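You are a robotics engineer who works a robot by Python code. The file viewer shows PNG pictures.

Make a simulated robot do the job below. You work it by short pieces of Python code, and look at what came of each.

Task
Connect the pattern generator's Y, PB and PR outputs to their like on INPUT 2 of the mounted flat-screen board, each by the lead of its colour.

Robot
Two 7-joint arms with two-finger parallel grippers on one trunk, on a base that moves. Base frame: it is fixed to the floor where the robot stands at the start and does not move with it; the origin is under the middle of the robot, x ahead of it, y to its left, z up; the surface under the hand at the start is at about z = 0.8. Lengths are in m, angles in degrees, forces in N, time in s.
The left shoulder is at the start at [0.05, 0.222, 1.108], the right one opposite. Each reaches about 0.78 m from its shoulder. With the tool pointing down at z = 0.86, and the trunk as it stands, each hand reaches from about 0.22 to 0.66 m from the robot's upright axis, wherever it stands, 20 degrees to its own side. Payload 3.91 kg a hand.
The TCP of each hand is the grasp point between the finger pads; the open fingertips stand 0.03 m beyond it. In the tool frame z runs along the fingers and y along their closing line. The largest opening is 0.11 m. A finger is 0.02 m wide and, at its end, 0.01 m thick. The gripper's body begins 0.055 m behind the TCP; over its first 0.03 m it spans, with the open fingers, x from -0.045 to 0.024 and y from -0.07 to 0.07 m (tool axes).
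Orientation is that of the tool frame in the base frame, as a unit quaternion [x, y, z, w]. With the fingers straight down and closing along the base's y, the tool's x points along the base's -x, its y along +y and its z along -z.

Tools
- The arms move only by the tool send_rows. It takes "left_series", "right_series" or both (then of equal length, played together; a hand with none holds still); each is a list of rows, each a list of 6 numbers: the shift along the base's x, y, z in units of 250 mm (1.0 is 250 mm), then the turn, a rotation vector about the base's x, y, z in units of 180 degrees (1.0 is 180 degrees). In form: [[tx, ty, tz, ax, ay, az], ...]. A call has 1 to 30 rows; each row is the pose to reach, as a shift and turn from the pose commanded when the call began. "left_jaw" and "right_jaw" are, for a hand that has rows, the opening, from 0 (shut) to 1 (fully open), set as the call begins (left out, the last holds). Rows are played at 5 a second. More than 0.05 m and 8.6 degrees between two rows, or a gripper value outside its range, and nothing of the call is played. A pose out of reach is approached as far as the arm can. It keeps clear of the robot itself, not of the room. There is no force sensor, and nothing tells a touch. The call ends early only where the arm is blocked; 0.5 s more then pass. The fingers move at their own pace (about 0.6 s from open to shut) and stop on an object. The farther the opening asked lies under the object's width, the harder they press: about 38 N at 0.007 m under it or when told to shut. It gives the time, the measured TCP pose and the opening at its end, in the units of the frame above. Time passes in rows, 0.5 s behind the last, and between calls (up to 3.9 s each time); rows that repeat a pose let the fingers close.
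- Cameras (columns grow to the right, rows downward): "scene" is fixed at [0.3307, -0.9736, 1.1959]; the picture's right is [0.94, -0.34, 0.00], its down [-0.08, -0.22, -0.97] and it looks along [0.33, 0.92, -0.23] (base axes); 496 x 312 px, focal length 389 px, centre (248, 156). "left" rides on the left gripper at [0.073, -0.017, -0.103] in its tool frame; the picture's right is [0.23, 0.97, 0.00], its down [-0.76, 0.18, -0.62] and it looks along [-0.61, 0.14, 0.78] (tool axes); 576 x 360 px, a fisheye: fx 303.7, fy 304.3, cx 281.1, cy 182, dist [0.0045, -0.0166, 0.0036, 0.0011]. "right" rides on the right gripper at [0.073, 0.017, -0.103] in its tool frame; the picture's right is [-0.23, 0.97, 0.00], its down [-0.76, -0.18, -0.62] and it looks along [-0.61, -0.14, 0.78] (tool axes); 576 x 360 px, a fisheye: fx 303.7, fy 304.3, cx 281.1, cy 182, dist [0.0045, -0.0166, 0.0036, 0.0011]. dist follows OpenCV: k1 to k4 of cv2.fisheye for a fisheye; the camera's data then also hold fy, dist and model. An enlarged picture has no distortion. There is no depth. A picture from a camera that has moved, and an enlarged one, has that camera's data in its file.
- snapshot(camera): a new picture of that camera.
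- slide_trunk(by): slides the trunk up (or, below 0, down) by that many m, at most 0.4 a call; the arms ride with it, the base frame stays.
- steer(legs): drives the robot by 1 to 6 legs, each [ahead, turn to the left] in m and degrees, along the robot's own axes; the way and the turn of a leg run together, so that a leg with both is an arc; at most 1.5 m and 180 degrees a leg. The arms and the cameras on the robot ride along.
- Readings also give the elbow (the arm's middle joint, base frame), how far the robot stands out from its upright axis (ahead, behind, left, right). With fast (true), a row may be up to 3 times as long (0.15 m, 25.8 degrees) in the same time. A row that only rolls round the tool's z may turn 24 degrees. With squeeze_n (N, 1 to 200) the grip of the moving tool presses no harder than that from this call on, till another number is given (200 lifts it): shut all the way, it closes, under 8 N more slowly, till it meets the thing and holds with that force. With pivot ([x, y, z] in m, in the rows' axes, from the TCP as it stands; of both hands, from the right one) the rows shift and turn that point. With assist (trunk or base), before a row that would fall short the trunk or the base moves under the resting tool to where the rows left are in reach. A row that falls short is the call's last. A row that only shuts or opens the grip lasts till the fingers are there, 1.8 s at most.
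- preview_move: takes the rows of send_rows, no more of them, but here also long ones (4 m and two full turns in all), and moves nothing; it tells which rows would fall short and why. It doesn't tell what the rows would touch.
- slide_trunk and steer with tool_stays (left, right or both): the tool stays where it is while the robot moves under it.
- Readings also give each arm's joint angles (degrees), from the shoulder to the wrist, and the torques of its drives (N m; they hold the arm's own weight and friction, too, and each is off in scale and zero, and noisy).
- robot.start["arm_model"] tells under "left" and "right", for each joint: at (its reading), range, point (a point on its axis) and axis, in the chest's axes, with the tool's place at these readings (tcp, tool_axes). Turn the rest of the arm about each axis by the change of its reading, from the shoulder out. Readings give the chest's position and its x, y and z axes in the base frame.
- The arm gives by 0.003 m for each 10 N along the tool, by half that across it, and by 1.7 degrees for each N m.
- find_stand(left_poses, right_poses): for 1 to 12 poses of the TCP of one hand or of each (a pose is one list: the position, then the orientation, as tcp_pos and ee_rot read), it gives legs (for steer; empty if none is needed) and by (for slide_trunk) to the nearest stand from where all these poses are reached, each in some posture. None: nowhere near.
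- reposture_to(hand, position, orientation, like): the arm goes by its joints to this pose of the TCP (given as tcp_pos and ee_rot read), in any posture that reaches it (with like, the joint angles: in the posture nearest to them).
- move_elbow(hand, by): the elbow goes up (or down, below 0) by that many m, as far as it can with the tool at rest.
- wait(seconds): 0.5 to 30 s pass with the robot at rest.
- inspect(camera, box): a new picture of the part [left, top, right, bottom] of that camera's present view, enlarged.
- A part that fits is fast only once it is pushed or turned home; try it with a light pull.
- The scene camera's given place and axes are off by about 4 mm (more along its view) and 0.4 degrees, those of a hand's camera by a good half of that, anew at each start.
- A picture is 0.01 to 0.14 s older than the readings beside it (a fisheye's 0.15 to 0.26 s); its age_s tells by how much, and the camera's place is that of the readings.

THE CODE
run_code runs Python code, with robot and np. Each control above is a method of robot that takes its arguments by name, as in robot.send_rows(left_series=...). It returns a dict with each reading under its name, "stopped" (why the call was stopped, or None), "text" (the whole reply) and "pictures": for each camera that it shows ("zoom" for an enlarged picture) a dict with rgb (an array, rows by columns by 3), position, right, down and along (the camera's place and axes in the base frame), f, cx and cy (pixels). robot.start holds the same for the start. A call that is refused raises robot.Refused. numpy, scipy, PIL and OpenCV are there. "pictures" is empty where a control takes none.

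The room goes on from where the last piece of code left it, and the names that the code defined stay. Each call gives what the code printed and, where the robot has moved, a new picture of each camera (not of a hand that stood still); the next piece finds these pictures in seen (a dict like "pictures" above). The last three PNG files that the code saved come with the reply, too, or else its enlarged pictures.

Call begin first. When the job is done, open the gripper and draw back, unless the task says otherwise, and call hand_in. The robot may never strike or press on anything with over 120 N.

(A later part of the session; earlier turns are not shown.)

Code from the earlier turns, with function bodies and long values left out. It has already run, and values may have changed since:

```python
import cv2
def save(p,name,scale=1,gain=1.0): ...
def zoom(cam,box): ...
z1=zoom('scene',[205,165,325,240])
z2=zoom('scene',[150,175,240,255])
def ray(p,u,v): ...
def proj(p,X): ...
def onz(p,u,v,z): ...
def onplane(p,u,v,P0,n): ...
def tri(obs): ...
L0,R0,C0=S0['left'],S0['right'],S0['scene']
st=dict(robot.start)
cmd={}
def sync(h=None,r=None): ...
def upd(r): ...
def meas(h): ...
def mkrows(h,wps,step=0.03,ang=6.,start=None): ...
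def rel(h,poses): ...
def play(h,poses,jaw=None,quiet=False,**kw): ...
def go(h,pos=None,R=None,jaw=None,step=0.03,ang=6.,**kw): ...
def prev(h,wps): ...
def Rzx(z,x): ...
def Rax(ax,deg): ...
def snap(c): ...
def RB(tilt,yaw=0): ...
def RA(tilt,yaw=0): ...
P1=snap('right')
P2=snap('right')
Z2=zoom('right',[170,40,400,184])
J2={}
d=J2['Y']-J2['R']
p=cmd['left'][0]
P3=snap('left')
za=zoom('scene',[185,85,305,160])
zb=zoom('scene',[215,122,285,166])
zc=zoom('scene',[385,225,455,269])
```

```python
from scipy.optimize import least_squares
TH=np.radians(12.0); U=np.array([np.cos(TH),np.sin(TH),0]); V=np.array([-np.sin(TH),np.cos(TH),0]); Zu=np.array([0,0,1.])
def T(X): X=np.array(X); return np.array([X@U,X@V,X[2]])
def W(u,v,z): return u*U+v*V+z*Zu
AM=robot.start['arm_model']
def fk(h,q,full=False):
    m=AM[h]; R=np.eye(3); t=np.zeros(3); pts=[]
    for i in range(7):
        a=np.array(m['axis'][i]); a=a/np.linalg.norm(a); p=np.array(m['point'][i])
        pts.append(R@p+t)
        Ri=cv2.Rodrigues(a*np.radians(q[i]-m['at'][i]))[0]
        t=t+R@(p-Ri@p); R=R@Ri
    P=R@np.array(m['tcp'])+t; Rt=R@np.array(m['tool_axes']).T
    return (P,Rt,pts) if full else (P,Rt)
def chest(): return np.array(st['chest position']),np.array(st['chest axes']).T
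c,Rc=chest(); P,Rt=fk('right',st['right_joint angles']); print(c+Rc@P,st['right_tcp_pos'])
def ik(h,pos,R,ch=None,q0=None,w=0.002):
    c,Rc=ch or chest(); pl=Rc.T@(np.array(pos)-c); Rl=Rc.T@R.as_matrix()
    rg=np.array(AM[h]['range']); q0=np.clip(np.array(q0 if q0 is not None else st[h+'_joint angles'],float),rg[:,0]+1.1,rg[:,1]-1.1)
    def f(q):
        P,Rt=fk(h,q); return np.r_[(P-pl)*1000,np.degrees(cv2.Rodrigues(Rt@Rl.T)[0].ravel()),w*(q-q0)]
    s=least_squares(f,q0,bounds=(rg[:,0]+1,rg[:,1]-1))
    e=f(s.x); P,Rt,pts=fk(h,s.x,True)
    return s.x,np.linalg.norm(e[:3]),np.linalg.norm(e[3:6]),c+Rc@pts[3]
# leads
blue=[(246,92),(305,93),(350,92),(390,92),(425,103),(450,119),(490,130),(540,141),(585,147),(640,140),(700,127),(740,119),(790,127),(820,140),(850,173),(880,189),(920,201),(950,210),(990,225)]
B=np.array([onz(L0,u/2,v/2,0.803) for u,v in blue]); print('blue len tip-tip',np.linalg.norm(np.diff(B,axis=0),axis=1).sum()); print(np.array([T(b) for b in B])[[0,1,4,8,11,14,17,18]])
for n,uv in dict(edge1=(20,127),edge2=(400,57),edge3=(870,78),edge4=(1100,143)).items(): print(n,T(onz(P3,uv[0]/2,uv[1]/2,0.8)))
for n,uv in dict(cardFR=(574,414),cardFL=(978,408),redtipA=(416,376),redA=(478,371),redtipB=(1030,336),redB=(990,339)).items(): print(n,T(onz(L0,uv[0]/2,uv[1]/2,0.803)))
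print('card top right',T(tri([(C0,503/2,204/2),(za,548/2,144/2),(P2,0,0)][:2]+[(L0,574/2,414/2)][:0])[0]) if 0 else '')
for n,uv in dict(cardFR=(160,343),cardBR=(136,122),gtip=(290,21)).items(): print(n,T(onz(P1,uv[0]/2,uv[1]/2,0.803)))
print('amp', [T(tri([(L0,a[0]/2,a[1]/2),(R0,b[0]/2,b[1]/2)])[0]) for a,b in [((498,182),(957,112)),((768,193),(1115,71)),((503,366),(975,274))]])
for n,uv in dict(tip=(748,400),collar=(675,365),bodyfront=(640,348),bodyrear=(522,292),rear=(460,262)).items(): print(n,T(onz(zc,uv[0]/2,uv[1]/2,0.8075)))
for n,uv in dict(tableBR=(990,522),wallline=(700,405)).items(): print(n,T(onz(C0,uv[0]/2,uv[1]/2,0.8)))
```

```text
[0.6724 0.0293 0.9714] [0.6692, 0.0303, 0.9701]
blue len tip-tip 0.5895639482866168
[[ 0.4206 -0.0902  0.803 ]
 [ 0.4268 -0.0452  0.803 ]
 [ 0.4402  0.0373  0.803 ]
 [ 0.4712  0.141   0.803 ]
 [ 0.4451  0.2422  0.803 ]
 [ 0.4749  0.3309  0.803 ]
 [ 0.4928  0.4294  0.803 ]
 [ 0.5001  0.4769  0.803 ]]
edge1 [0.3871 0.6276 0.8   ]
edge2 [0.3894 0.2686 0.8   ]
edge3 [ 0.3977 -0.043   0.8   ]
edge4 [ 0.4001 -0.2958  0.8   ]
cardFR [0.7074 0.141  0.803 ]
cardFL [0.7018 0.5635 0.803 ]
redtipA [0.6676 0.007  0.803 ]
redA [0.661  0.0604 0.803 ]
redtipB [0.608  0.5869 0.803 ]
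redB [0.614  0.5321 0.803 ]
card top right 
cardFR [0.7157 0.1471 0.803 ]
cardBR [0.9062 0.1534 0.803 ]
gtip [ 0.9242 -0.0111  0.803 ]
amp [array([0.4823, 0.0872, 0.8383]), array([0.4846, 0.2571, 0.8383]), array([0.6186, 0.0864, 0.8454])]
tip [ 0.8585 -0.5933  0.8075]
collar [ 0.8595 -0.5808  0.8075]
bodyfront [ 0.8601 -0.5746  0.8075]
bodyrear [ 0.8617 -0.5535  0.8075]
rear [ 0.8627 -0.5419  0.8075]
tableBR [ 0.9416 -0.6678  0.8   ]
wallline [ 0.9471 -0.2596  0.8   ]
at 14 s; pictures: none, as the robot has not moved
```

```python
def gpose(tip,p,n,a=60,back=0.037,h=0.0055):
    p=np.array(p,float); p/=np.linalg.norm(p); n=np.array(n,float); n=n-p*(n@p); n/=np.linalg.norm(n)
    s,c=np.sin(np.radians(a)),np.cos(np.radians(a))
    z=c*p-s*n; x=-s*p-c*n
    return np.array(tip)-back*p-h*n-0.01*x-0.03*z,Rzx(z,x)
def stand(u,v,yaw,z=1.108): return W(u,v,z),Rax([0,0,1],12+yaw).as_matrix()
seeds={'left':[[100,30,-90,80,90,-80,j] for j in(-120,0,120)]+[[60,40,-50,90,60,-60,j] for j in(-120,0,120)],
       'right':[[100,20,-90,70,-80,80,j] for j in(-120,0,120)]+[[60,30,-50,80,-30,60,j] for j in(-120,0,120)]}
def best(h,pose,ch):
    out=[]
    rg=np.array(AM[h]['range'])
    for s in seeds[h]:
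        q,e,ea,el=ik(h,pose[0],pose[1],ch,s)
        mg=np.min(np.minimum(q-rg[:,0],rg[:,1]-q))
        out.append((round(e+ea,1),-mg,q,el))
    out.sort(key=lambda t:t[:2]); o=out[0]
    return 'err %.1f margin %.0f q %s elbow %s'%(o[0],-o[1],np.round(o[2]).astype(int),np.round(T(o[3]),2))
K={'genY':('left',gpose(W(0.444,-0.152,0.835),U,Zu)),'genPR':('left',gpose(W(0.40,-0.208,0.835),U,Zu)),
   'brdY':('right',gpose(W(0.714,-0.089,0.827),-Zu,-V)),'brdPR':('right',gpose(W(0.714,-0.144,0.86),-Zu,-V)),
   'blueA':('right',gpose(W(0.4206,-0.09,0.8075),-V,Zu)),'blueB':('left',gpose(W(0.50,0.477,0.8075),V,Zu)),
   'redA':('right',gpose(W(0.6676,0.007,0.8075),-V,Zu)),'redB':('left',gpose(W(0.608,0.587,0.8075),V,Zu)),
   'greenB':('right',gpose(W(0.8585,-0.593,0.8075),-V,Zu))}
for sd in [(0.0,0.0,0),(0.1,0,0),(0.18,0,0),(0.18,-0.15,0)]:
    print(sd)
    for n,(h,po) in K.items(): print('  ',n,best(h,po,stand(*sd)))
```

```text
(0.0, 0.0, 0)
   genY err 0.0 margin 10 q [ 73 -13 -91  84  43 -95  96] elbow [0.32 0.14 1.02]
   genPR err 5.2 margin 1 q [ 69 -22 -90  80  39 -95  98] elbow [0.3  0.09 1.01]
   brdY err 36.5 margin 6 q [ 75   6 -64   8 -57  57 -99] elbow [ 0.34 -0.24  1.04]
   brdPR err 35.6 margin 6 q [  79   12  -74    8  -47   63 -100] elbow [ 0.34 -0.26  1.06]
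   blueA err 0.0 margin 12 q [  85    3 -105   81  -98  103  -11] elbow [ 0.35 -0.22  1.08]
   blueB err 0.0 margin 27 q [  83   52 -101   79   62  -88  121] elbow [0.25 0.45 1.08]
   redA err 54.8 margin 1 q [  77  -22  -90   13 -124   58  -53] elbow [ 0.31 -0.09  1.05]
   redB err 10.1 margin 6 q [  79   26 -100    8   73  -63   80] elbow [0.32 0.33 1.05]
   greenB err 197.0 margin 6 q [ 71  24 -64   8  26 -11  94] elbow [ 0.32 -0.33  1.02]
(0.1, 0, 0)
   genY err 0.0 margin 6 q [  73  -17  -96   98   46 -104  113] elbow [0.42 0.11 1.03]
   genPR err 14.3 margin 1 q [  55  -22  -90   97   28 -105  103] elbow [0.37 0.09 0.96]
   brdY err 0.0 margin 16 q [ 67   6   1  18  61 -92  83] elbow [ 0.43 -0.25  1.01]
   brdPR err 0.0 margin 14 q [ 71  11   1  16  62 -98  82] elbow [ 0.43 -0.28  1.03]
   blueA err 0.0 margin 12 q [  86    4 -108  102  -93  103    9] elbow [ 0.45 -0.23  1.08]
   blueB err 0.0 margin 23 q [  83   69 -103  106   59  -92  132] elbow [0.27 0.49 1.09]
   redA err 23.2 margin 1 q [  78  -22  -90   25 -120   86  -44] elbow [ 0.41 -0.09  1.05]
   redB err 0.0 margin 38 q [  84   56 -104   62   65  -77  104] elbow [0.33 0.46 1.08]
   greenB err 104.9 margin 6 q [ 68  22  -6   8 -13 -19  75] elbow [ 0.41 -0.33  1.02]
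(0.18, 0, 0)
   genY err 3.0 margin 1 q [  64  -22  -97  106   41 -114  119] elbow [0.47 0.09 0.99]
   genPR err 24.0 margin 1 q [  16  -22  -90  107  -17 -109   79] elbow [0.31 0.09 0.85]
   brdY err 0.0 margin 54 q [ 75  40 -93  68 -32  57 -90] elbow [ 0.46 -0.4   1.04]
   brdPR err 0.0 margin 50 q [ 77  46 -90  68 -33  65 -89] elbow [ 0.45 -0.42  1.06]
   blueA err 0.0 margin 13 q [  85    1 -109  115  -90  102   26] elbow [ 0.53 -0.21  1.08]
   blueB err 0.0 margin 21 q [  80   82 -103  123   55  -93  137] elbow [0.29 0.51 1.09]
   redA err 4.1 margin 1 q [  76  -22  -90   35 -118  104  -34] elbow [ 0.49 -0.09  1.04]
   redB err 0.0 margin 34 q [  84   72 -103   86   60  -81  112] elbow [0.34 0.5  1.09]
   greenB err 43.3 margin 6 q [  76   26 -105    8 -105   39  -97] elbow [ 0.5  -0.33  1.04]
(0.18, -0.15, 0)
   genY err 0.0 margin 7 q [  86   -5 -110  137   56 -104  144] elbow [0.52 0.03 1.08]
   genPR err 0.0 margin 1 q [  88  -22 -108  128   63 -104  151] elbow [ 0.5  -0.06  1.09]
   brdY err 0.0 margin 45 q [ 74  22 -92  66 -40  45 -77] elbow [ 0.5  -0.46  1.03]
   brdPR err 0.0 margin 54 q [ 79  31 -93  72 -37  49 -77] elbow [ 0.49 -0.51  1.06]
   blueA err 3.6 margin 1 q [ 71 -22 -97  82 -99 114  18] elbow [ 0.48 -0.24  1.02]
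   blueB err 0.0 margin 40 q [ 31  94 -55 103  57 -75 112] elbow [0.24 0.37 1.12]
   redA err 51.6 margin 1 q [  76  -22  -90   47 -116   74  -22] elbow [ 0.49 -0.24  1.04]
   redB err 0.0 margin 48 q [ 74  69 -90  52  64 -67  82] elbow [0.35 0.34 1.07]
   greenB err 22.2 margin 6 q [ 75  11 -41   8  12 -63  90] elbow [ 0.52 -0.42  1.05]
at 14 s; pictures: none, as the robot has not moved
```

```python
go('right',[0.60,-0.17,1.05],RB(35,0))
def steer(legs,**kw):
    r=upd(robot.steer(legs=legs,**kw)); sync(); x,y,hd=st['robot x, y, heading']
    print('stopped',r['stopped'],'robot uv',T([x,y,0])[:2],'yaw rel',hd-12,'chest',T(st['chest position'])); return r
r=steer([[0,12],[0.12,0]]); print(r['text'])
```

```text
right at [ 0.6015 -0.1714  1.0498] err mm [ 1.5 -1.4 -0.2] deg 0.1 grip 0.1099 q [121.6, 31.3, -119.3, 85.8, -90.9, 58.7, 55.6]
stopped None robot uv [0.1157 0.0025] yaw rel -0.09999999999999964 chest [0.1181 0.0014 1.1095]
time: 18.0
left_tcp_pos: [0.3934, 0.3323, 1.0826]
left_ee_rot: [0.994, 0.112, -0.001, 0.0]
left_grip_width: 0.1099
left_joint angles: [112.5, 61.3, -81.2, 119.1, 114.4, -109.0, -116.4]
left_joint torques: [8.98, -2.11, 5.31, -1.9, -0.07, 0.03, 0.04]
left_elbow: [0.2078, 0.5295, 1.1715]
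right_tcp_pos: [0.739, -0.0153, 1.0505]
right_ee_rot: [0.948, 0.1, 0.299, -0.032]
right_grip_width: 0.1099
right_joint angles: [121.6, 31.2, -119.3, 85.8, -90.9, 58.8, 55.6]
right_joint torques: [13.46, -1.24, 4.89, -4.31, -0.42, -0.29, -0.04]
right_elbow: [0.4658, -0.2699, 1.2417]
trunk travel left (down, up): [-0.351, 0.131]
robot x, y, heading: [0.1127, 0.0265, 11.9]
stands out: [0.627, 0.293, 0.538, 0.435]
chest position: [0.1152, 0.0259, 1.1095]
chest axes: [[0.9778, 0.2098, -0.0002], [-0.2098, 0.9778, 0.0], [0.0002, 0.0, 1.0]]
at 18 s; pictures: scene, right, left
```

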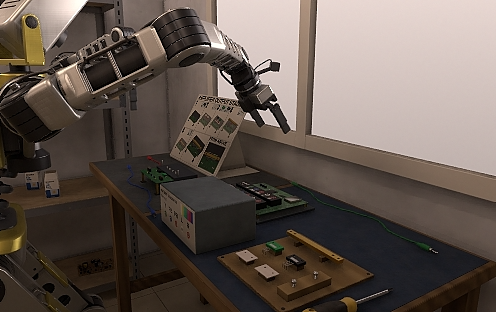

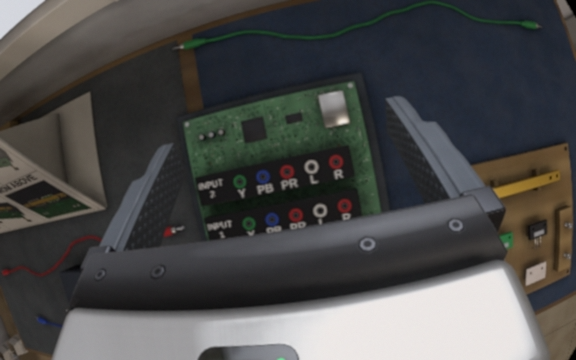

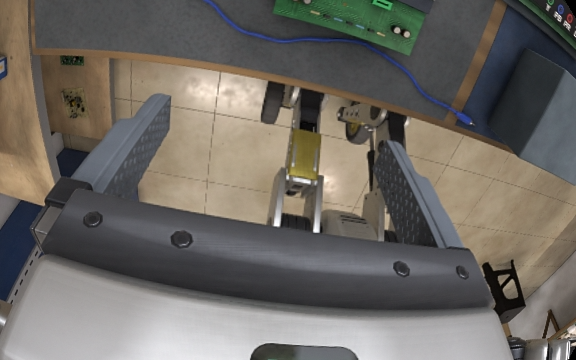

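```python
def projN(p,X):
    d=np.asarray(X)-p['position']; x,y,z=d@p['right'],d@p['down'],d@p['along']
    fx=p['f']; fy=p.get('fy',fx)
    if p.get('model')=='fisheye':
        k=p['dist']; r=np.maximum(np.hypot(x,y),1e-12); th=np.arctan2(r,z); rd=th*(1+k[0]*th**2+k[1]*th**4+k[2]*th**6+k[3]*th**8)
        return np.stack([p['cx']+fx*rd*x/r,p['cy']+fy*rd*y/r],-1)
    return np.stack([p['cx']+fx*x/z,p['cy']+fy*y/z],-1)
PIX=0.5 # pixel centre convention: continuous coordinate = index+PIX
def rectify(p,C,ex,ey,half,res):
    n=int(round(half/res)); g=np.arange(-n,n+1)*res
    X=np.array(C)+g[None,:,None]*np.array(ex)+g[:,None,None]*np.array(ey)
    uv=projN(p,X)-PIX
    return cv2.remap(p['rgb'],uv[...,0].astype(np.float32),uv[...,1].astype(np.float32),cv2.INTER_CUBIC,borderValue=0),g
def colscore(im,col):
    im=im.astype(np.float32); r,g,b=im[...,0],im[...,1],im[...,2]
    return {'g':g-(r+b)/2,'b':b-(r+g)/2,'r':r-(g+b)/2,'w':(r+g+b)/3}[col]
def findring(p,C,ex,ey,col,search=0.007,res=0.0002,ro=0.0078,ri=0.0035):
    im,g=rectify(p,C,ex,ey,search+0.0095,res); s=colscore(im,col)
    m=int(0.0095/res); gg=np.arange(-m,m+1)*res; rr=np.hypot(gg[None],gg[:,None])
    t=(np.clip((ro-rr)/0.0006+0.5,0,1)*np.clip((rr-ri)/0.0006+0.5,0,1)).astype(np.float32)
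    c=cv2.matchTemplate(s,t,cv2.TM_CCOEFF_NORMED); iy,ix=np.unravel_index(c.argmax(),c.shape)
    if not(0<ix<c.shape[1]-1 and 0<iy<c.shape[0]-1): return None,0
    dx=(c[iy,ix-1]-c[iy,ix+1])/(2*(c[iy,ix-1]-2*c[iy,ix]+c[iy,ix+1])); dy=(c[iy-1,ix]-c[iy+1,ix])/(2*(c[iy-1,ix]-2*c[iy,ix]+c[iy+1,ix]))
    X=np.array(C)+(g[ix+m]+dx*res)*np.array(ex)+(g[iy+m]+dy*res)*np.array(ey)
    return projN(p,X),float(c.max())
def zoom_at(cam,X,half,base=None):
    base=base or snap(cam); u,v=projN(base,X); H,Wd=base['rgb'].shape[:2]
    hx=half; hy=half if cam!='scene' else half*312/496
    u=np.clip(u,hx,Wd-hx); v=np.clip(v,hy,H-hy)
    return zoom(cam,[round(u-hx),round(v-hy),round(u+hx),round(v+hy)])
COL='gbrwr'
bv=(J2['R']-J2['Y']); bv[2]=0; bv/=np.linalg.norm(bv); bu=np.cross(Zu,bv)
BJ=[np.array([*J2['Y'][:2],0.840])+bv*0.028*i-bu*0.049*r for r in (0,1) for i in range(5)]
for i,X in enumerate(BJ):
    uv,s=findring(Z2,X,U,V,COL[i%5]); print(i,uv,round(s,2), None if uv is None else T(onz(Z2,*uv,0.84)))
CAMOFF={'left':np.array([0.073,-0.017,-0.103]),'right':np.array([0.073,0.017,-0.103])}
def viewpose(h,target,R,dist,zbias=0.035):
    # put target on the ray through tool point (0,0,zbias)
    d=np.array([0,0,zbias])-CAMOFF[h]; d/=np.linalg.norm(d)
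    return np.array(target)-R.apply(CAMOFF[h]+d*dist),R
Cb=np.mean(BJ,axis=0)
views=[(35,12,0.27),(35,12,0.21),(55,12,0.24),(15,12,0.24),(30,55,0.24),(20,95,0.24),(45,95,0.24),(10,130,0.25),(30,-25,0.25),(10,-50,0.26)]
VP=[viewpose('right',Cb,RB(t,y),d) for t,y,d in views]
q=st['right_joint angles']
for v,po in zip(views,VP):
    q,e,ea,el=ik('right',*po,q0=q); print(v,T(po[0]),round(e,1),round(ea,1),np.round(q),'cam',T(po[0]+po[1].apply(CAMOFF['right'])))
```

```text
0 [243.333  306.8873] 0.94 [ 0.7127 -0.089   0.84  ]
1 [313.4704 288.7093] 0.94 [ 0.7132 -0.1167  0.84  ]
2 [385.9514 269.9595] 0.94 [ 0.7137 -0.1444  0.84  ]
3 [460.8107 250.4417] 0.88 [ 0.7143 -0.1721  0.84  ]
4 [538.3357 230.5719] 0.94 [ 0.7147 -0.1998  0.84  ]
5 [271.9434 432.3792] 0.94 [ 0.6633 -0.0899  0.84  ]
6 [341.8835 416.4563] 0.94 [ 0.6638 -0.1176  0.84  ]
7 [414.1045 399.9954] 0.94 [ 0.6643 -0.1453  0.84  ]
8 [488.6794 382.8252] 0.88 [ 0.6648 -0.1729  0.84  ]
9 None 0 None
(35, 12, 0.27) [ 0.6566 -0.1573  0.9801] 0.0 0.0 [ 118.   37. -120.  106. -107.   59.   75.] cam [ 0.6574 -0.1743  1.1063]
(35, 12, 0.21) [ 0.664  -0.1508  0.9209] 0.0 0.0 [ 110.   35. -123.  103. -116.   55.   81.] cam [ 0.6647 -0.1678  1.0472]
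(55, 12, 0.24) [ 0.6244 -0.154   0.9335] 0.0 0.0 [ 114.   37. -133.  123. -151.   63.  113.] cam [ 0.5819 -0.171   1.0524]
(15, 12, 0.24) [ 0.7    -0.154   0.9542] 0.0 0.0 [ 101.   29. -103.   75.  -90.   75.   47.] cam [ 0.7438 -0.171   1.0726]
(30, 55, 0.24) [ 0.6817 -0.1656  0.9527] 0.0 0.0 [  98.   45. -101.   90.  -85.   55.    1.] cam [ 0.7019 -0.1701  1.0784]
(20, 95, 0.24) [ 0.6995 -0.1468  0.9546] 0.0 0.0 [ 94.  29. -93.  62. -70.  78. -52.] cam [ 0.7204 -0.1158  1.0763]
(45, 95, 0.24) [ 0.6936 -0.1948  0.9436] 0.0 0.0 [ 86.  43. -89.  63. -50.  69. -72.] cam [ 0.7079 -0.2179  1.068 ]
(10, 130, 0.25) [ 0.689  -0.1206  0.9624] 0.0 0.0 [ 97.  18. -96.  53. -73.  90. -84.] cam [ 0.6787 -0.065   1.0765]
(30, -25, 0.25) [ 0.6679 -0.1405  0.9627] 0.0 0.0 [  84.   25.  -79.   89. -126.  103.   94.] cam [ 0.667  -0.1611  1.0884]
(10, -50, 0.26) [ 0.6927 -0.1727  0.9719] 0.0 0.0 [  85.   21.  -69.   64. -113.  107.  100.] cam [ 0.703  -0.2283  1.086 ]
at 18 s; pictures: none, as the robot has not moved
```

```python
OBS=[]  # (cam, pic, landmark id, uv)
def collect(cam,marks,half=95):
    b=snap(cam); C=np.mean([m[1] for m in marks],axis=0); z=zoom_at(cam,C,half,b); n=0
    for name,X,ex,ey,col in marks:
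        uv,s=findring(z,X,ex,ey,col)
        if uv is not None and s>0.85: OBS.append((cam,z,name,uv)); n+=1
    return z,n
BM=[('b%d'%i,X,U,V,COL[i%5]) for i,X in enumerate(BJ)]
CAL=[]
for v,po in zip(views,VP):
    if not go('right',*po,ang=8): break
    robot.wait(seconds=0.5)
    z,n=collect('right',BM); CAL.append(z); print(v,n)
save(np.vstack([np.hstack([cv2.resize(z['rgb'],(288,288)) for z in CAL[i:i+5]]) for i in (0,5) if len(CAL)>=i+5]),'a.png')
```

```text
right at [ 0.6761 -0.0188  0.9767] err mm [ 1.1 -1.5 -3.4] deg 0.3 grip 0.1099 q [120.0, 36.0, -123.9, 106.0, -106.4, 56.3, 76.3]
(35, 12, 0.27) 10
right at [ 0.683  -0.0088  0.9213] err mm [2.1 0.6 0.4] deg 0.2 grip 0.1099 q [111.0, 33.7, -124.0, 102.9, -115.1, 53.7, 81.3]
(35, 12, 0.21) 9
right at [ 0.6451 -0.0192  0.9333] err mm [ 2.4  1.7 -0.2] deg 0.3 grip 0.1099 q [108.0, 40.0, -125.4, 122.5, -151.8, 66.0, 107.1]
(55, 12, 0.24) 9
right at [ 0.7196 -0.0044  0.9545] err mm [2.9 0.7 0.3] deg 0.3 grip 0.1099 q [109.2, 25.4, -116.9, 74.8, -79.0, 67.3, 46.4]
(15, 12, 0.24) 10
right at [ 0.7038 -0.02    0.9527] err mm [ 2.5  0.3 -0. ] deg 0.3 grip 0.1099 q [105.2, 43.3, -110.6, 89.6, -79.3, 49.9, 0.7]
(30, 55, 0.24) 10
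right at [0.716  0.0014 0.954 ] err mm [ 1.3 -0.4 -0.6] deg 0.5 grip 0.1099 q [98.5, 28.6, -102.5, 61.4, -63.0, 73.9, -54.5]
(20, 95, 0.24) 10
right at [ 0.7181 -0.0462  0.9416] err mm [-0.8  0.1 -2. ] deg 0.2 grip 0.1099 q [86.1, 42.8, -90.3, 63.0, -48.6, 68.2, -72.9]
(45, 95, 0.24) 10
right at [0.6981 0.0258 0.9614] err mm [-1.   0.5 -1. ] deg 0.3 grip 0.1099 q [98.9, 18.2, -101.0, 53.7, -68.7, 87.4, -83.6]
(10, 130, 0.25) 10
right at [0.6832 0.0035 0.9617] err mm [ 0.7  2.1 -1. ] deg 0.4 grip 0.1099 q [114.0, 19.7, -120.6, 88.5, -96.0, 75.9, 104.8]
(30, -25, 0.25) 10
right at [ 0.7136 -0.0253  0.9712] err mm [ 0.2 -0.4 -0.7] deg 0.2 grip 0.1099 q [108.4, 20.3, -115.1, 64.4, -76.2, 83.7, 101.8]
(10, -50, 0.26) 10
at 40 s; pictures: scene, right, a.png
```

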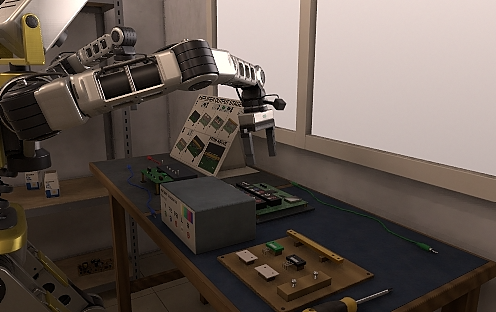

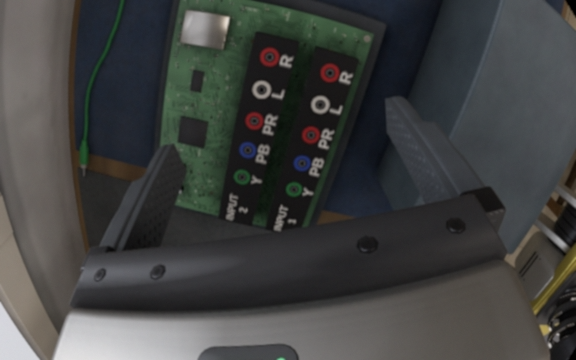

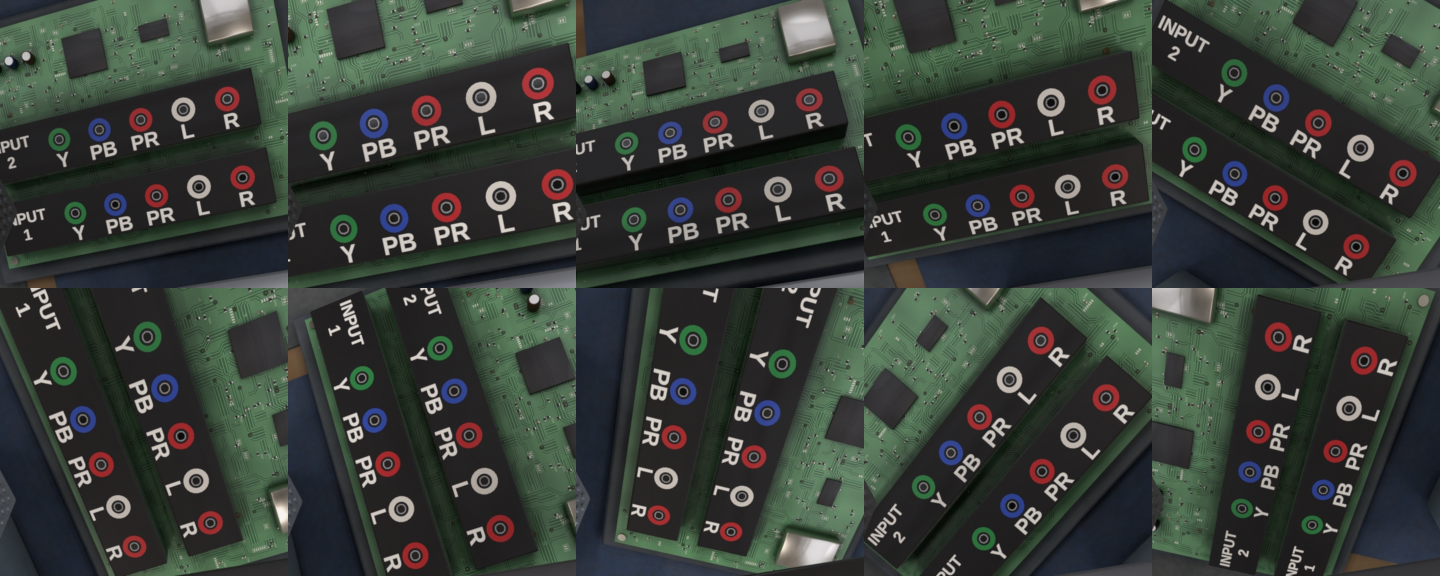

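```python
CORR={'left':np.zeros(6),'right':np.zeros(6),'scene':np.zeros(6)}  # mm, deg in camera frame
def fix(p,c,extra=None):
    q=dict(p); Rm=np.c_[p['right'],p['down'],p['along']]
    u_,_,vt=np.linalg.svd(Rm); Rm=u_@vt
    pos=p['position']+Rm@(c[:3]/1000); Rm=Rm@cv2.Rodrigues(np.radians(c[3:]))[0]
    if extra is not None:
        E=cv2.Rodrigues(np.radians(extra[3:]))[0]; piv=pos+Rm[:,2]*0.127
        pos=piv+E@(pos-piv)+extra[:3]/1000; Rm=E@Rm
    q['position']=pos; q['right'],q['down'],q['along']=Rm.T; return q
def boardpts(b):
    y=np.radians(b[3]); bu=np.array([np.cos(y),np.sin(y),0]); bv=np.array([np.sin(y),-np.cos(y),0])
    return {'b%d'%(r*5+i):b[:3]/1000+bv*b[4]/1000*i-bu*b[5]/1000*r for r in(0,1) for i in range(5)}
def ba_board(cams,sp=0.4,sa=0.15):
    pics=[]; 
    for c,p,n,uv in OBS:
        if c in cams and n[0]=='b' and not any(p is q for _,q in pics): pics.append((c,p))
    grp=[[(n,uv) for c,p,n,uv in OBS if p is q and n[0]=='b'] for _,q in pics]
    nc=len(cams)
    def f(x,show=False):
        P=boardpts(x[:6]); out=[]
        for k,(c,p) in enumerate(pics):
            i=cams.index(c); cc=x[6+6*i:12+6*i]; ex=x[6+6*nc+6*k:12+6*nc+6*k]
            q=fix(p,cc,ex); e=projN(q,np.array([P[n] for n,_ in grp[k]]))-np.array([uv for _,uv in grp[k]])
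            out+= [e.ravel()/0.25, ex[:3]/sp, ex[3:]/sa]
            if show: print(c,k,'rms px %.2f'%np.sqrt((e**2).mean()),np.round(ex,2))
        for i in range(nc): out+=[x[6+6*i:9+6*i]/2.5,x[9+6*i:12+6*i]/0.3]
        return np.concatenate(out)
    x0=np.r_[BJ[0]*1000,13,28,50,np.zeros(6*nc+6*len(pics))]
    s=least_squares(f,x0); f(s.x,True); cov=np.linalg.inv(s.jac.T@s.jac); sd=np.sqrt(np.diag(cov))
    print('board',s.x[:6],sd[:6])
    for i,c in enumerate(cams): print(c,s.x[6+6*i:12+6*i],sd[6+6*i:12+6*i]); CORR[c]=s.x[6+6*i:12+6*i]
    return s.x[:6]
BP=ba_board(['right'])
```

```text
right 0 rms px 0.08 [-0.29  0.79 -0.16  0.19  0.06  0.04]
right 1 rms px 0.07 [ 0.04  0.18  0.2  -0.01 -0.04  0.01]
right 2 rms px 0.05 [ 0.42 -0.42 -0.02 -0.05 -0.07 -0.02]
right 3 rms px 0.08 [-0.22  0.29  0.58  0.04  0.09 -0.02]
right 4 rms px 0.08 [-0.13 -0.16 -1.01 -0.11  0.   -0.06]
right 5 rms px 0.07 [ 0.31  0.37  0.43  0.04 -0.06  0.12]
right 6 rms px 0.07 [ 0.24 -0.03 -0.14  0.02 -0.05  0.02]
right 7 rms px 0.06 [-0.17 -0.28 -0.61 -0.03  0.04  0.02]
right 8 rms px 0.07 [ 0.03  0.15 -0.61  0.04  0.01 -0.07]
right 9 rms px 0.11 [-0.24 -0.9   1.33 -0.05  0.07 -0.06]
board [715.8503  58.6381 839.6404  13.1498  27.7587  49.5662] [0.284  0.4376 0.5999 0.1947 0.191  0.341 ]
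right [ 0.5568 -1.9824  0.2897 -0.2015  0.0876  0.0174] [0.3128 0.4178 1.6792 0.0736 0.0754 0.1909]
at 40 s; pictures: none, as the robot has not moved
```

```python
def RP(tilt,yaw): return RB(tilt,yaw+12)   # yaw in bench frame
play('right',mkrows('right',[(W(0.62,-0.2,1.05),RP(10,0)),(W(0.56,-0.25,1.06),RP(0,80))],0.03,8))
r=steer([[-0.13,0],[0,-90],[0.26,0],[0,90]])
print(st['stands out'])
```

```text
right at [ 0.5997 -0.1268  1.0588] err mm [-0.   1.3 -1.2] deg 0.3 grip 0.1099 q [117.2, 51.1, -100.2, 97.4, -71.7, 98.9, -34.0]
stopped None robot uv [-0.0138 -0.263 ] yaw rel -0.6999999999999993 chest [-0.01   -0.2617  1.1085]
[0.512, 0.293, 0.538, 0.508]
at 55 s; pictures: scene, right, left
```

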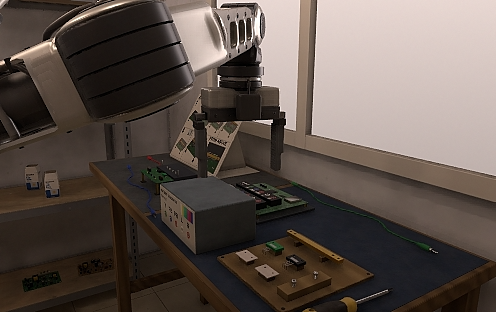

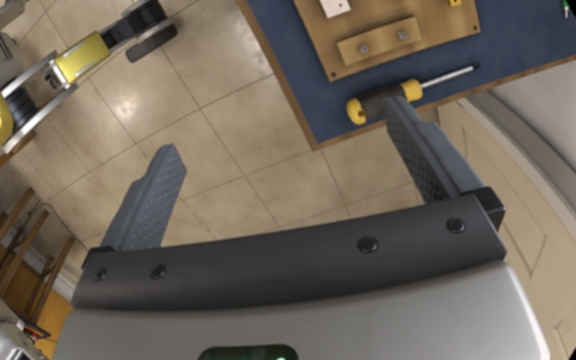

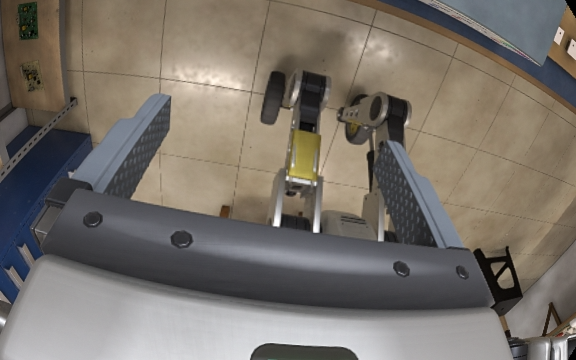

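```python
print('leg foot',T(onz(R0,378/2,152/2,0.0)))
def C(p,cam): return fix(p,CORR[cam])
GJ=[]
for a,b in [((605,153),(267,302)),((554,175),(307,339)),((502,197),(349,380)),((453,221),(395,423)),((410,241),(444,470))]:
    X,e=tri([(C(R0,'right'),a[0]/2,a[1]/2),(z2,b[0]/2,b[1]/2)]); GJ.append(X); print(T(X),e)
Cg=np.mean(GJ,axis=0)
def RAp(tilt,yaw): return RA(tilt,yaw+12)
vl=[('B',60,0,0.24),('B',60,-40,0.24),('B',20,-90,0.0),('A',0,40,0.25),('A',0,0,0.22),('A',25,0,0.22),('A',25,-35,0.24),('A',10,25,0.20)]
q=st['left_joint angles']
for k,t,y,d in vl:
    R=RP(t,y) if k=='B' else RAp(t,y)
    po=viewpose('left',Cg,R,d or 0.25); q,e,ea,el=ik('left',*po,q0=q); print((k,t,y,d),T(po[0]),round(e,1),round(ea,1),np.round(q),'cam',T(po[0]+po[1].apply(CAMOFF['left'])),np.round(T(el),2))
```

```text
leg foot [ 0.4938 -0.6373  0.    ]
[ 0.4242 -0.1505  0.8384] [1.28, 1.28]
[ 0.4243 -0.1851  0.838 ] [1.33, 1.33]
[ 0.4235 -0.2212  0.8378] [1.27, 1.27]
[ 0.4234 -0.2576  0.8381] [1.73, 1.73]
[ 0.4234 -0.2919  0.8369] [1.43, 1.43]
('B', 60, 0, 0.24) [ 0.3496 -0.2123  0.9252] 0.0 0.0 [  89.   17. -113.  140.   22. -112.  -58.] cam [ 0.2969 -0.1953  1.0399] [0.33 0.02 1.09]
('B', 60, -40, 0.24) [ 0.3727 -0.1667  0.9252] 0.2 0.3 [  88.   63. -112.  143.    9.  -43. -103.] cam [ 0.3433 -0.1198  1.0399] [0.2  0.21 1.09]
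('B', 20, -90, 0.0) [ 0.4338 -0.2219  0.9623] 3.0 21.7 [ 119.   30. -118.  114.   90.  -48. -171.] cam [ 0.4508 -0.2553  1.084 ] [0.28 0.09 1.23]
('A', 0, 40, 0.25) [ 0.3971 -0.2567  0.9545] 5.0 33.3 [ 149.   -5. -146.  124.   63.  -14. -171.] cam [ 0.3521 -0.3167  1.0575] [ 0.21 -0.08  1.35]
('A', 0, 0, 0.22) [ 0.3945 -0.2281  0.9282] 14.1 45.1 [ 146.   -9. -146.  131.   40.  -31. -171.] cam [ 0.3215 -0.2451  1.0312] [ 0.22 -0.1   1.34]
('A', 25, 0, 0.22) [ 0.3591 -0.2281  0.9073] 6.5 16.3 [ 152.  -22. -146.  134.   37.  -29. -171.] cam [ 0.2494 -0.2451  0.9698] [ 0.18 -0.16  1.34]
('A', 25, -35, 0.24) [ 0.3526 -0.1824  0.9193] 22.1 38.8 [ 156.  -22. -146.  143.   32.  -36. -171.] cam [ 0.253  -0.1334  0.9818] [ 0.17 -0.16  1.35]
('A', 10, 25, 0.2) [ 0.3964 -0.2391  0.906 ] 5.9 29.8 [ 141.  -10. -146.  126.   52.  -29. -171.] cam [ 0.3223 -0.2925  0.9948] [ 0.24 -0.11  1.32]
at 55 s; pictures: none, as the robot has not moved
```

```python
GJ=[W(0.4238,-0.1505-0.0354*i,0.838) for i in range(5)]; Cg=np.mean(GJ,axis=0)
vl=[('B',60,-20,0.25),('B',60,0,0.23),('B',50,30,0.23),('A',0,-50,0.24),('A',15,-35,0.22),('A',0,0,0.22),('A',25,0,0.21),('A',25,-25,0.23),('A',10,20,0.21)]
q=st['left_joint angles']; VPL=[]
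for k,t,y,d in vl:
    R=RP(t,y) if k=='B' else RAp(t,y)
    po=viewpose('left',Cg+V*0.01,R,d); VPL.append(po); q,e,ea,el=ik('left',*po,q0=q); print((k,t,y,d),T(po[0]),round(e,1),round(ea,1),np.round(q),'cam',T(po[0]+po[1].apply(CAMOFF['left'])),np.round(T(el),2))
print(T(cmd['left'][0]))
prev('left',VPL)
```

```text
('B', 60, -20, 0.25) [ 0.3526 -0.1747  0.9338] 8.2 17.7 [  44.   28.  -66.  143.    7. -114. -120.] cam [ 0.3089 -0.1407  1.0485] [0.24 0.08 0.92]
('B', 60, 0, 0.23) [ 0.3549 -0.2034  0.9169] 0.0 0.0 [  39.   23.  -76.  139.  -16. -112. -109.] cam [ 0.3022 -0.1864  1.0316] [0.23 0.06 0.89]
('B', 50, 30, 0.23) [ 0.373  -0.2315  0.9277] 0.0 0.0 [  13.  -19.  -49.  117.  -58. -114. -136.] cam [ 0.3368 -0.2328  1.0498] [ 0.12 -0.15  0.84]
('A', 0, -50, 0.24) [ 0.3921 -0.1875  0.9459] 7.2 36.8 [  14.  -22.  -24.  131.  -30. -114.  -46.] cam [ 0.3322 -0.1425  1.0489] [ 0.13 -0.16  0.85]
('A', 15, -35, 0.22) [ 0.3776 -0.1873  0.9177] 3.9 19.9 [   9.  -22.  -19.  134.  -20. -114.  -29.] cam [ 0.2882 -0.1455  0.9983] [ 0.1  -0.16  0.84]
('A', 0, 0, 0.22) [ 0.3945 -0.2181  0.9283] 6.6 33.2 [  15.  -22.  -25.  126.  -25. -114.   10.] cam [ 0.3215 -0.2351  1.0313] [ 0.13 -0.16  0.85]
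('A', 25, 0, 0.21) [ 0.367  -0.217   0.9015] 1.1 5.6 [   8.  -22.  -30.  129.  -32. -114.    9.] cam [ 0.2573 -0.234   0.964 ] [ 0.09 -0.16  0.84]
('A', 25, -25, 0.23) [ 0.3546 -0.1878  0.9135] 1.9 9.7 [   4.  -22.  -21.  139.  -21. -114.  -20.] cam [ 0.248  -0.1568  0.976 ] [ 0.08 -0.16  0.84]
('A', 10, 20, 0.21) [ 0.3897 -0.2298  0.914 ] 4.4 22.4 [  14.  -22.  -30.  123.  -30. -114.   31.] cam [ 0.3111 -0.2765  1.0028] [ 0.12 -0.16  0.85]
[ 0.3282 -0.0233  1.0834]
left hand would fall short: row 1, 2, 3, 9 (row 1: joint 4 at its end (1 is at the shoulder); short by 0.107 m and 32.0 degrees; another posture of the arm reaches the last pose; with assist the robot looks for a place from which the rows are in reach)
at 55 s; pictures: scene
```

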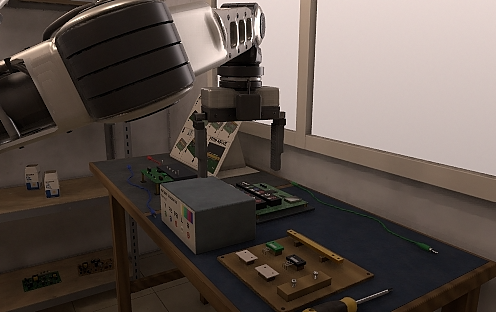

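```python
VL=VPL[3:8]
w0=[(W(0.36,-0.03,1.03),RP(0,70)),(W(0.39,-0.12,0.99),RAp(0,-60))]
prev('left',w0+VL)
```

```text
every row is in reach
at 55 s; pictures: scene
```

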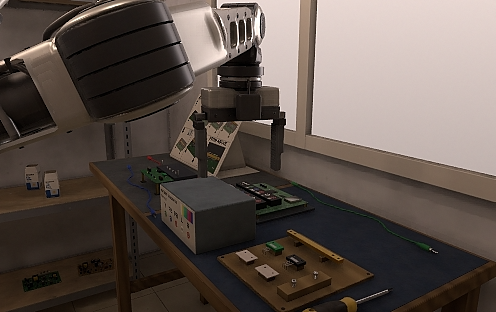

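```python
r=robot.preview_move(left_series=rel('left',w0+VL))
if 'every row' in r['text']:
    play('left',mkrows('left',w0,0.03,8))
    GM=[('g%d'%i,X,V,Zu,COL[i]) for i,X in enumerate(GJ) if i!=3]
    CALL=[]
    for po in VL:
        if not go('left',*po,ang=8): break
        robot.wait(seconds=0.5)
        z,n=collect('left',GM,125); CALL.append(z); print(n)
    save(np.hstack([cv2.resize(z['rgb'],(384,384)) for z in CALL]),'a.png',1,1.3)
```

```text
left at [ 0.4063 -0.0373  0.9896] err mm [-0.1 -1.  -0.4] deg 0.3 grip 0.1099 q [107.5, 41.6, -96.9, 110.6, 104.0, -90.1, 9.3]
left at [ 0.4218 -0.1011  0.9466] err mm [-0.8  0.8  0.7] deg 0.3 grip 0.1099 q [102.3, 29.6, -98.8, 106.7, 99.3, -84.6, 26.5]
4
left at [ 0.4107 -0.1047  0.9281] err mm [ 2.4 -0.  10.4] deg 3.0 grip 0.1099 q [101.0, 37.2, -102.0, 122.7, 79.8, -71.6, 52.4]
4
left at [ 0.4296 -0.1305  0.9292] err mm [-1.7  0.8  0.9] deg 0.4 grip 0.1099 q [100.1, 23.6, -100.1, 103.0, 97.8, -82.2, 78.9]
3
left at [ 0.4035 -0.1342  0.9007] err mm [-0.6  1.8 -0.8] deg 0.1 grip 0.1099 q [102.5, 23.2, -109.1, 125.4, 66.4, -78.2, 107.5]
3
left at [ 0.3857 -0.1083  0.914 ] err mm [-0.2  1.6  0.5] deg 0.3 grip 0.1099 q [106.6, 37.3, -111.8, 134.0, 65.7, -65.6, 78.9]
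4
at 67 s; pictures: scene, left, a.png
```

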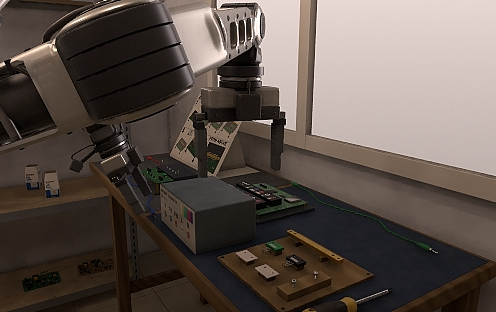

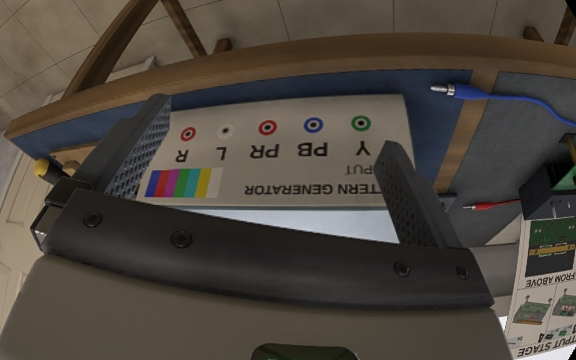

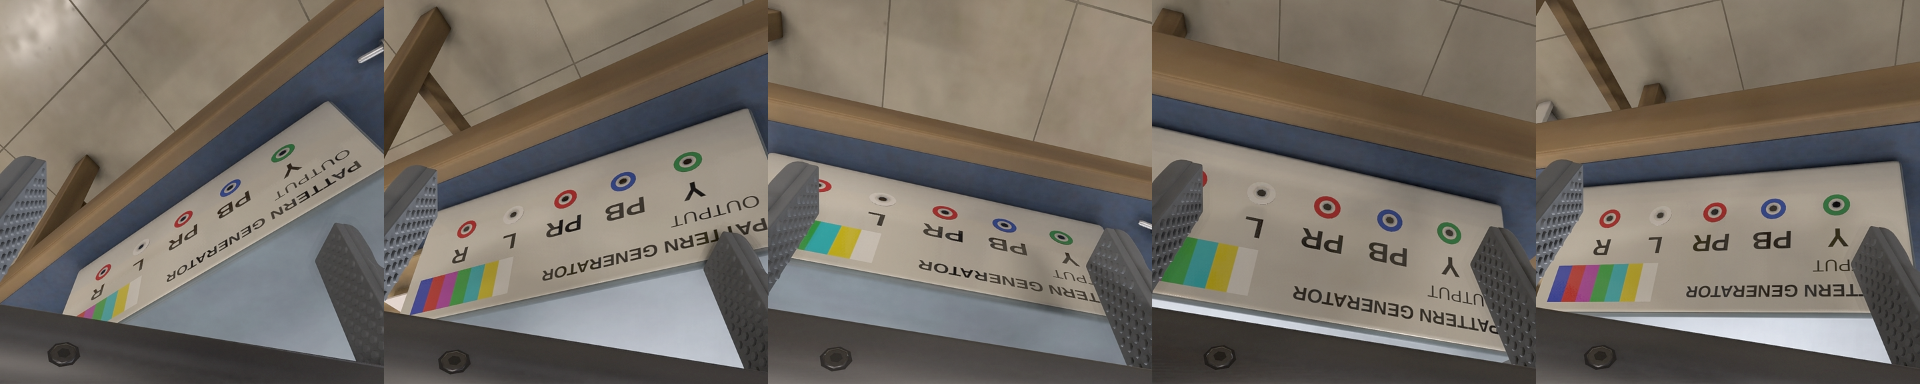

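```python
go('left',W(0.35,-0.08,1.02),RAp(10,-25))
z2b=zoom('scene',[150,175,240,255])
save(np.vstack([z2['rgb'],z2b['rgb']]),'a.png',1.5,1.4)
for i in (0,1,2,4):
    a,s1=findring(z2,GJ[i],V,Zu,COL[i],search=0.012); b,s2=findring(z2b,GJ[i],V,Zu,COL[i],search=0.012); print(i,a,b,round(s1,2),round(s2,2))
for n,uv in dict(tl=(226,72),tr=(496,292),br=(502,620),bl=(238,357)).items(): print(n,T(onplane(z2,uv[0]/2,uv[1]/2,W(0.4238,0,0),U)))
```

```text
left at [ 0.3583 -0.0038  1.0195] err mm [-0.7  1.7 -0.5] deg 0.2 grip 0.1099 q [122.3, 56.7, -104.6, 127.0, 104.6, -82.7, 44.0]
0 [133.6074 151.1324] [133.6048 151.1358] 0.87 0.86
1 [153.5441 170.0065] [153.5379 169.94  ] 0.87 0.87
2 [174.6869 190.1963] [174.7031 190.2201] 0.87 0.87
4 [221.7511 234.9638] [221.7355 234.9519] 0.88 0.88
tl [ 0.4238 -0.1203  0.9057]
tr [ 0.4238 -0.3275  0.9005]
br [ 0.4238 -0.3242  0.8049]
bl [ 0.4238 -0.1169  0.8073]
at 68 s; pictures: scene, left, a.png
```

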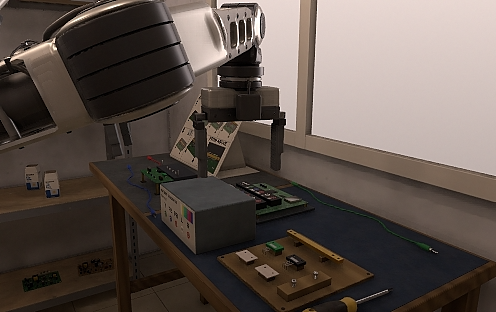

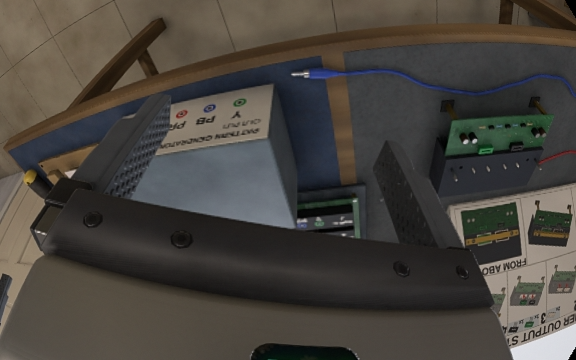

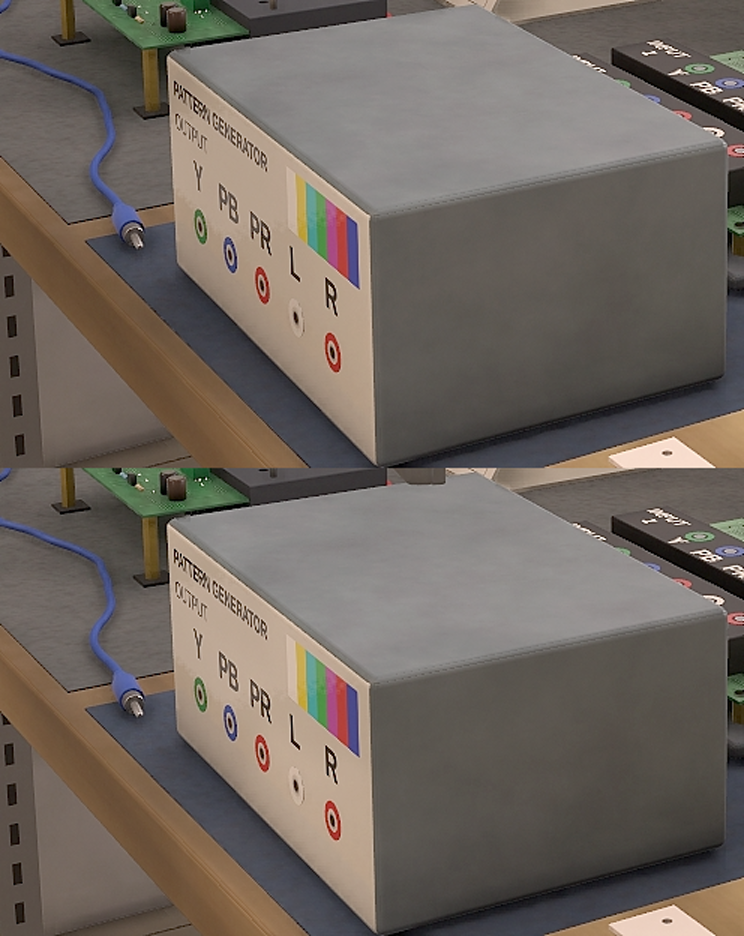

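```python
BOX={'table':([0.385,-0.68,0.70],[0.94,0.65,0.801]),'gen':([0.423,-0.325,0.8],[0.58,-0.10,0.902]),
 'board':([0.635,-0.24,0.8],[0.83,0.0,0.84]),'amp':([0.475,0.08,0.8],[0.625,0.265,0.865]),
 'card1':([0.70,0.14,0.8],[0.91,0.57,0.85]),'card2':([0.72,0.14,0.8],[0.91,0.57,0.92]),'card3':([0.755,0.14,0.8],[0.91,0.57,1.05]),
 'wall':([0.945,-2,0],[1.2,2,3]),'sill':([0.91,-2,0.93],[1.2,2,1.02]),'jig':([0.43,-0.62,0.8],[0.70,-0.37,0.845])}
def boxpts(lo,hi,s=0.01):
    g=[np.linspace(a,b,max(2,int(np.ceil((b-a)/s))+1)) for a,b in zip(lo,hi)]
    return np.stack(np.meshgrid(*g,indexing='ij'),-1).reshape(-1,3)
def handpts(h,w):
    P={}
    f=[]
    for s in(1,-1):
        a=boxpts([-0.01,w/2,0.005],[0.01,w/2+0.01,0.03],0.005); b=boxpts([-0.011,w/2,-0.055],[0.011,w/2+0.016,0.005],0.008)
        f+= [a*[1,s,1],b*[1,s,1]]
    P['finger']=np.vstack(f); P['body']=boxpts([-0.045,-0.07,-0.09],[0.024,0.07,-0.055],0.014)
    P['wrist']=boxpts([-0.045,-0.045,-0.24],[0.045,0.045,-0.09],0.022)
    c=CAMOFF[h]+[0.008,0,-0.01]; P['cam']=boxpts(c-0.022,c+0.022,0.022)
    return P
MT=np.array([U,V,Zu])
def clear(h,poses,w=None,show=True):
    w=st[h+'_grip_width'] if w is None else w; P=handpts(h,w); res={}
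    for k,(p,R) in enumerate(poses):
        for pn,pts in P.items():
            X=(R.apply(pts)+p)@MT.T
            for bn,(lo,hi) in BOX.items():
                d=np.maximum(np.array(lo)-X,X-np.array(hi)); dist=np.where((d>0).any(1),np.linalg.norm(np.maximum(d,0),axis=1),d.max(1)).min()
                if dist<res.get((pn,bn),(9,))[0]: res[(pn,bn)]=(dist,k)
    o=sorted(res.items(),key=lambda t:t[1][0])[:3]
    if show: print('clearance',[(a+'-'+b,round(d*1000,1),k) for (a,b),(d,k) in o])
    return o[0][1][0]
def path(h,wps,jaw=None,step=0.03,ang=8.,minc=0.008,**kw):
    poses=mkrows(h,wps,step,ang)
    w=st[h+'_grip_width'] if jaw is None else max(jaw*0.11,0.0)
    if clear(h,poses,w)<minc: print('NOT MOVED: clearance'); return False
    t=robot.preview_move(**{h+'_series':rel(h,[(np.array(p,float),R) for p,R in wps])})['text']
    if 'every row' not in t: print('NOT MOVED:',t); return False
    return play(h,poses,jaw,**kw)
print(T(cmd['right'][0]),T(cmd['left'][0]))
r=steer([[0.2,0.5]])
vl=[('A',0,-30,0.25),('A',0,-70,0.24),('B',10,60,0.25),('B',30,30,0.23),('B',35,-10,0.21),('B',50,-20,0.24),('B',25,-50,0.25),('B',15,0,0.26)]
q=st['left_joint angles']; VPL=[]
for k,t,y,d in vl:
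    R=RP(t,y) if k=='B' else RAp(t,y)
    po=viewpose('left',Cb,R,d); VPL.append(po); q,e,ea,el=ik('left',*po,q0=q); print((k,t,y,d),T(po[0]),round(e,1),round(ea,1),np.round(q)); clear('left',[po])
```

```text
[ 0.426  -0.5163  1.0593] [ 0.35 -0.08  1.02]
stopped None robot uv [ 0.1813 -0.2659] yaw rel 0.09999999999999964 chest [ 0.1872 -0.2625  1.1087]
('A', 0, -30, 0.25) [ 0.6482 -0.1322  0.9567] 0.0 0.0 [ 107.   33. -106.   96.  104.  -83.   30.]
clearance [('finger-gen', np.float64(36.6), 0), ('finger-board', np.float64(86.7), 0), ('body-gen', np.float64(110.4), 0)]
('A', 0, -70, 0.24) [ 0.669  -0.1119  0.9479] 0.0 0.0 [ 103.   34. -103.   91.  101.  -85.  -15.]
clearance [('finger-gen', np.float64(29.2), 0), ('finger-board', np.float64(77.9), 0), ('body-gen', np.float64(102.0), 0)]
('B', 10, 60, 0.25) [ 0.6931 -0.1207  0.9624] 0.0 0.0 [ 103.   28. -101.   86.   93.  -90.  -63.]
clearance [('finger-gen', np.float64(62.3), 0), ('finger-board', np.float64(91.1), 0), ('body-gen', np.float64(109.8), 0)]
('B', 30, 30, 0.23) [ 0.6692 -0.1483  0.9428] 0.0 0.0 [ 104.   26. -107.  106.   71.  -87.  -68.]
clearance [('finger-gen', np.float64(57.6), 0), ('body-gen', np.float64(65.9), 0), ('finger-board', np.float64(71.8), 0)]
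('B', 35, -10, 0.21) [ 0.6654 -0.1348  0.9209] 0.0 0.0 [ 100.   43. -108.  119.   56.  -65. -103.]
clearance [('body-gen', np.float64(38.6), 0), ('finger-board', np.float64(50.6), 0), ('finger-gen', np.float64(60.0), 0)]
('B', 50, -20, 0.24) [ 0.6393 -0.1168  0.9389] 0.0 0.0 [  98.   57. -110.  133.   34.  -56. -103.]
clearance [('body-gen', np.float64(37.8), 0), ('finger-gen', np.float64(40.2), 0), ('wrist-gen', np.float64(60.3), 0)]
('B', 25, -50, 0.25) [ 0.6918 -0.1308  0.964 ] 0.3 1.9 [  96.   45.  -93.  102.   90.  -66. -171.]
clearance [('finger-gen', np.float64(71.3), 0), ('finger-board', np.float64(92.6), 0), ('body-gen', np.float64(94.4), 0)]
('B', 15, 0, 0.26) [ 0.7044 -0.1339  0.9736] 0.0 0.0 [  99.   33.  -93.   93.   85.  -84. -119.]
clearance [('finger-board', np.float64(102.0), 0), ('finger-gen', np.float64(128.9), 0), ('body-gen', np.float64(131.3), 0)]
at 70 s; pictures: scene, right, left
```

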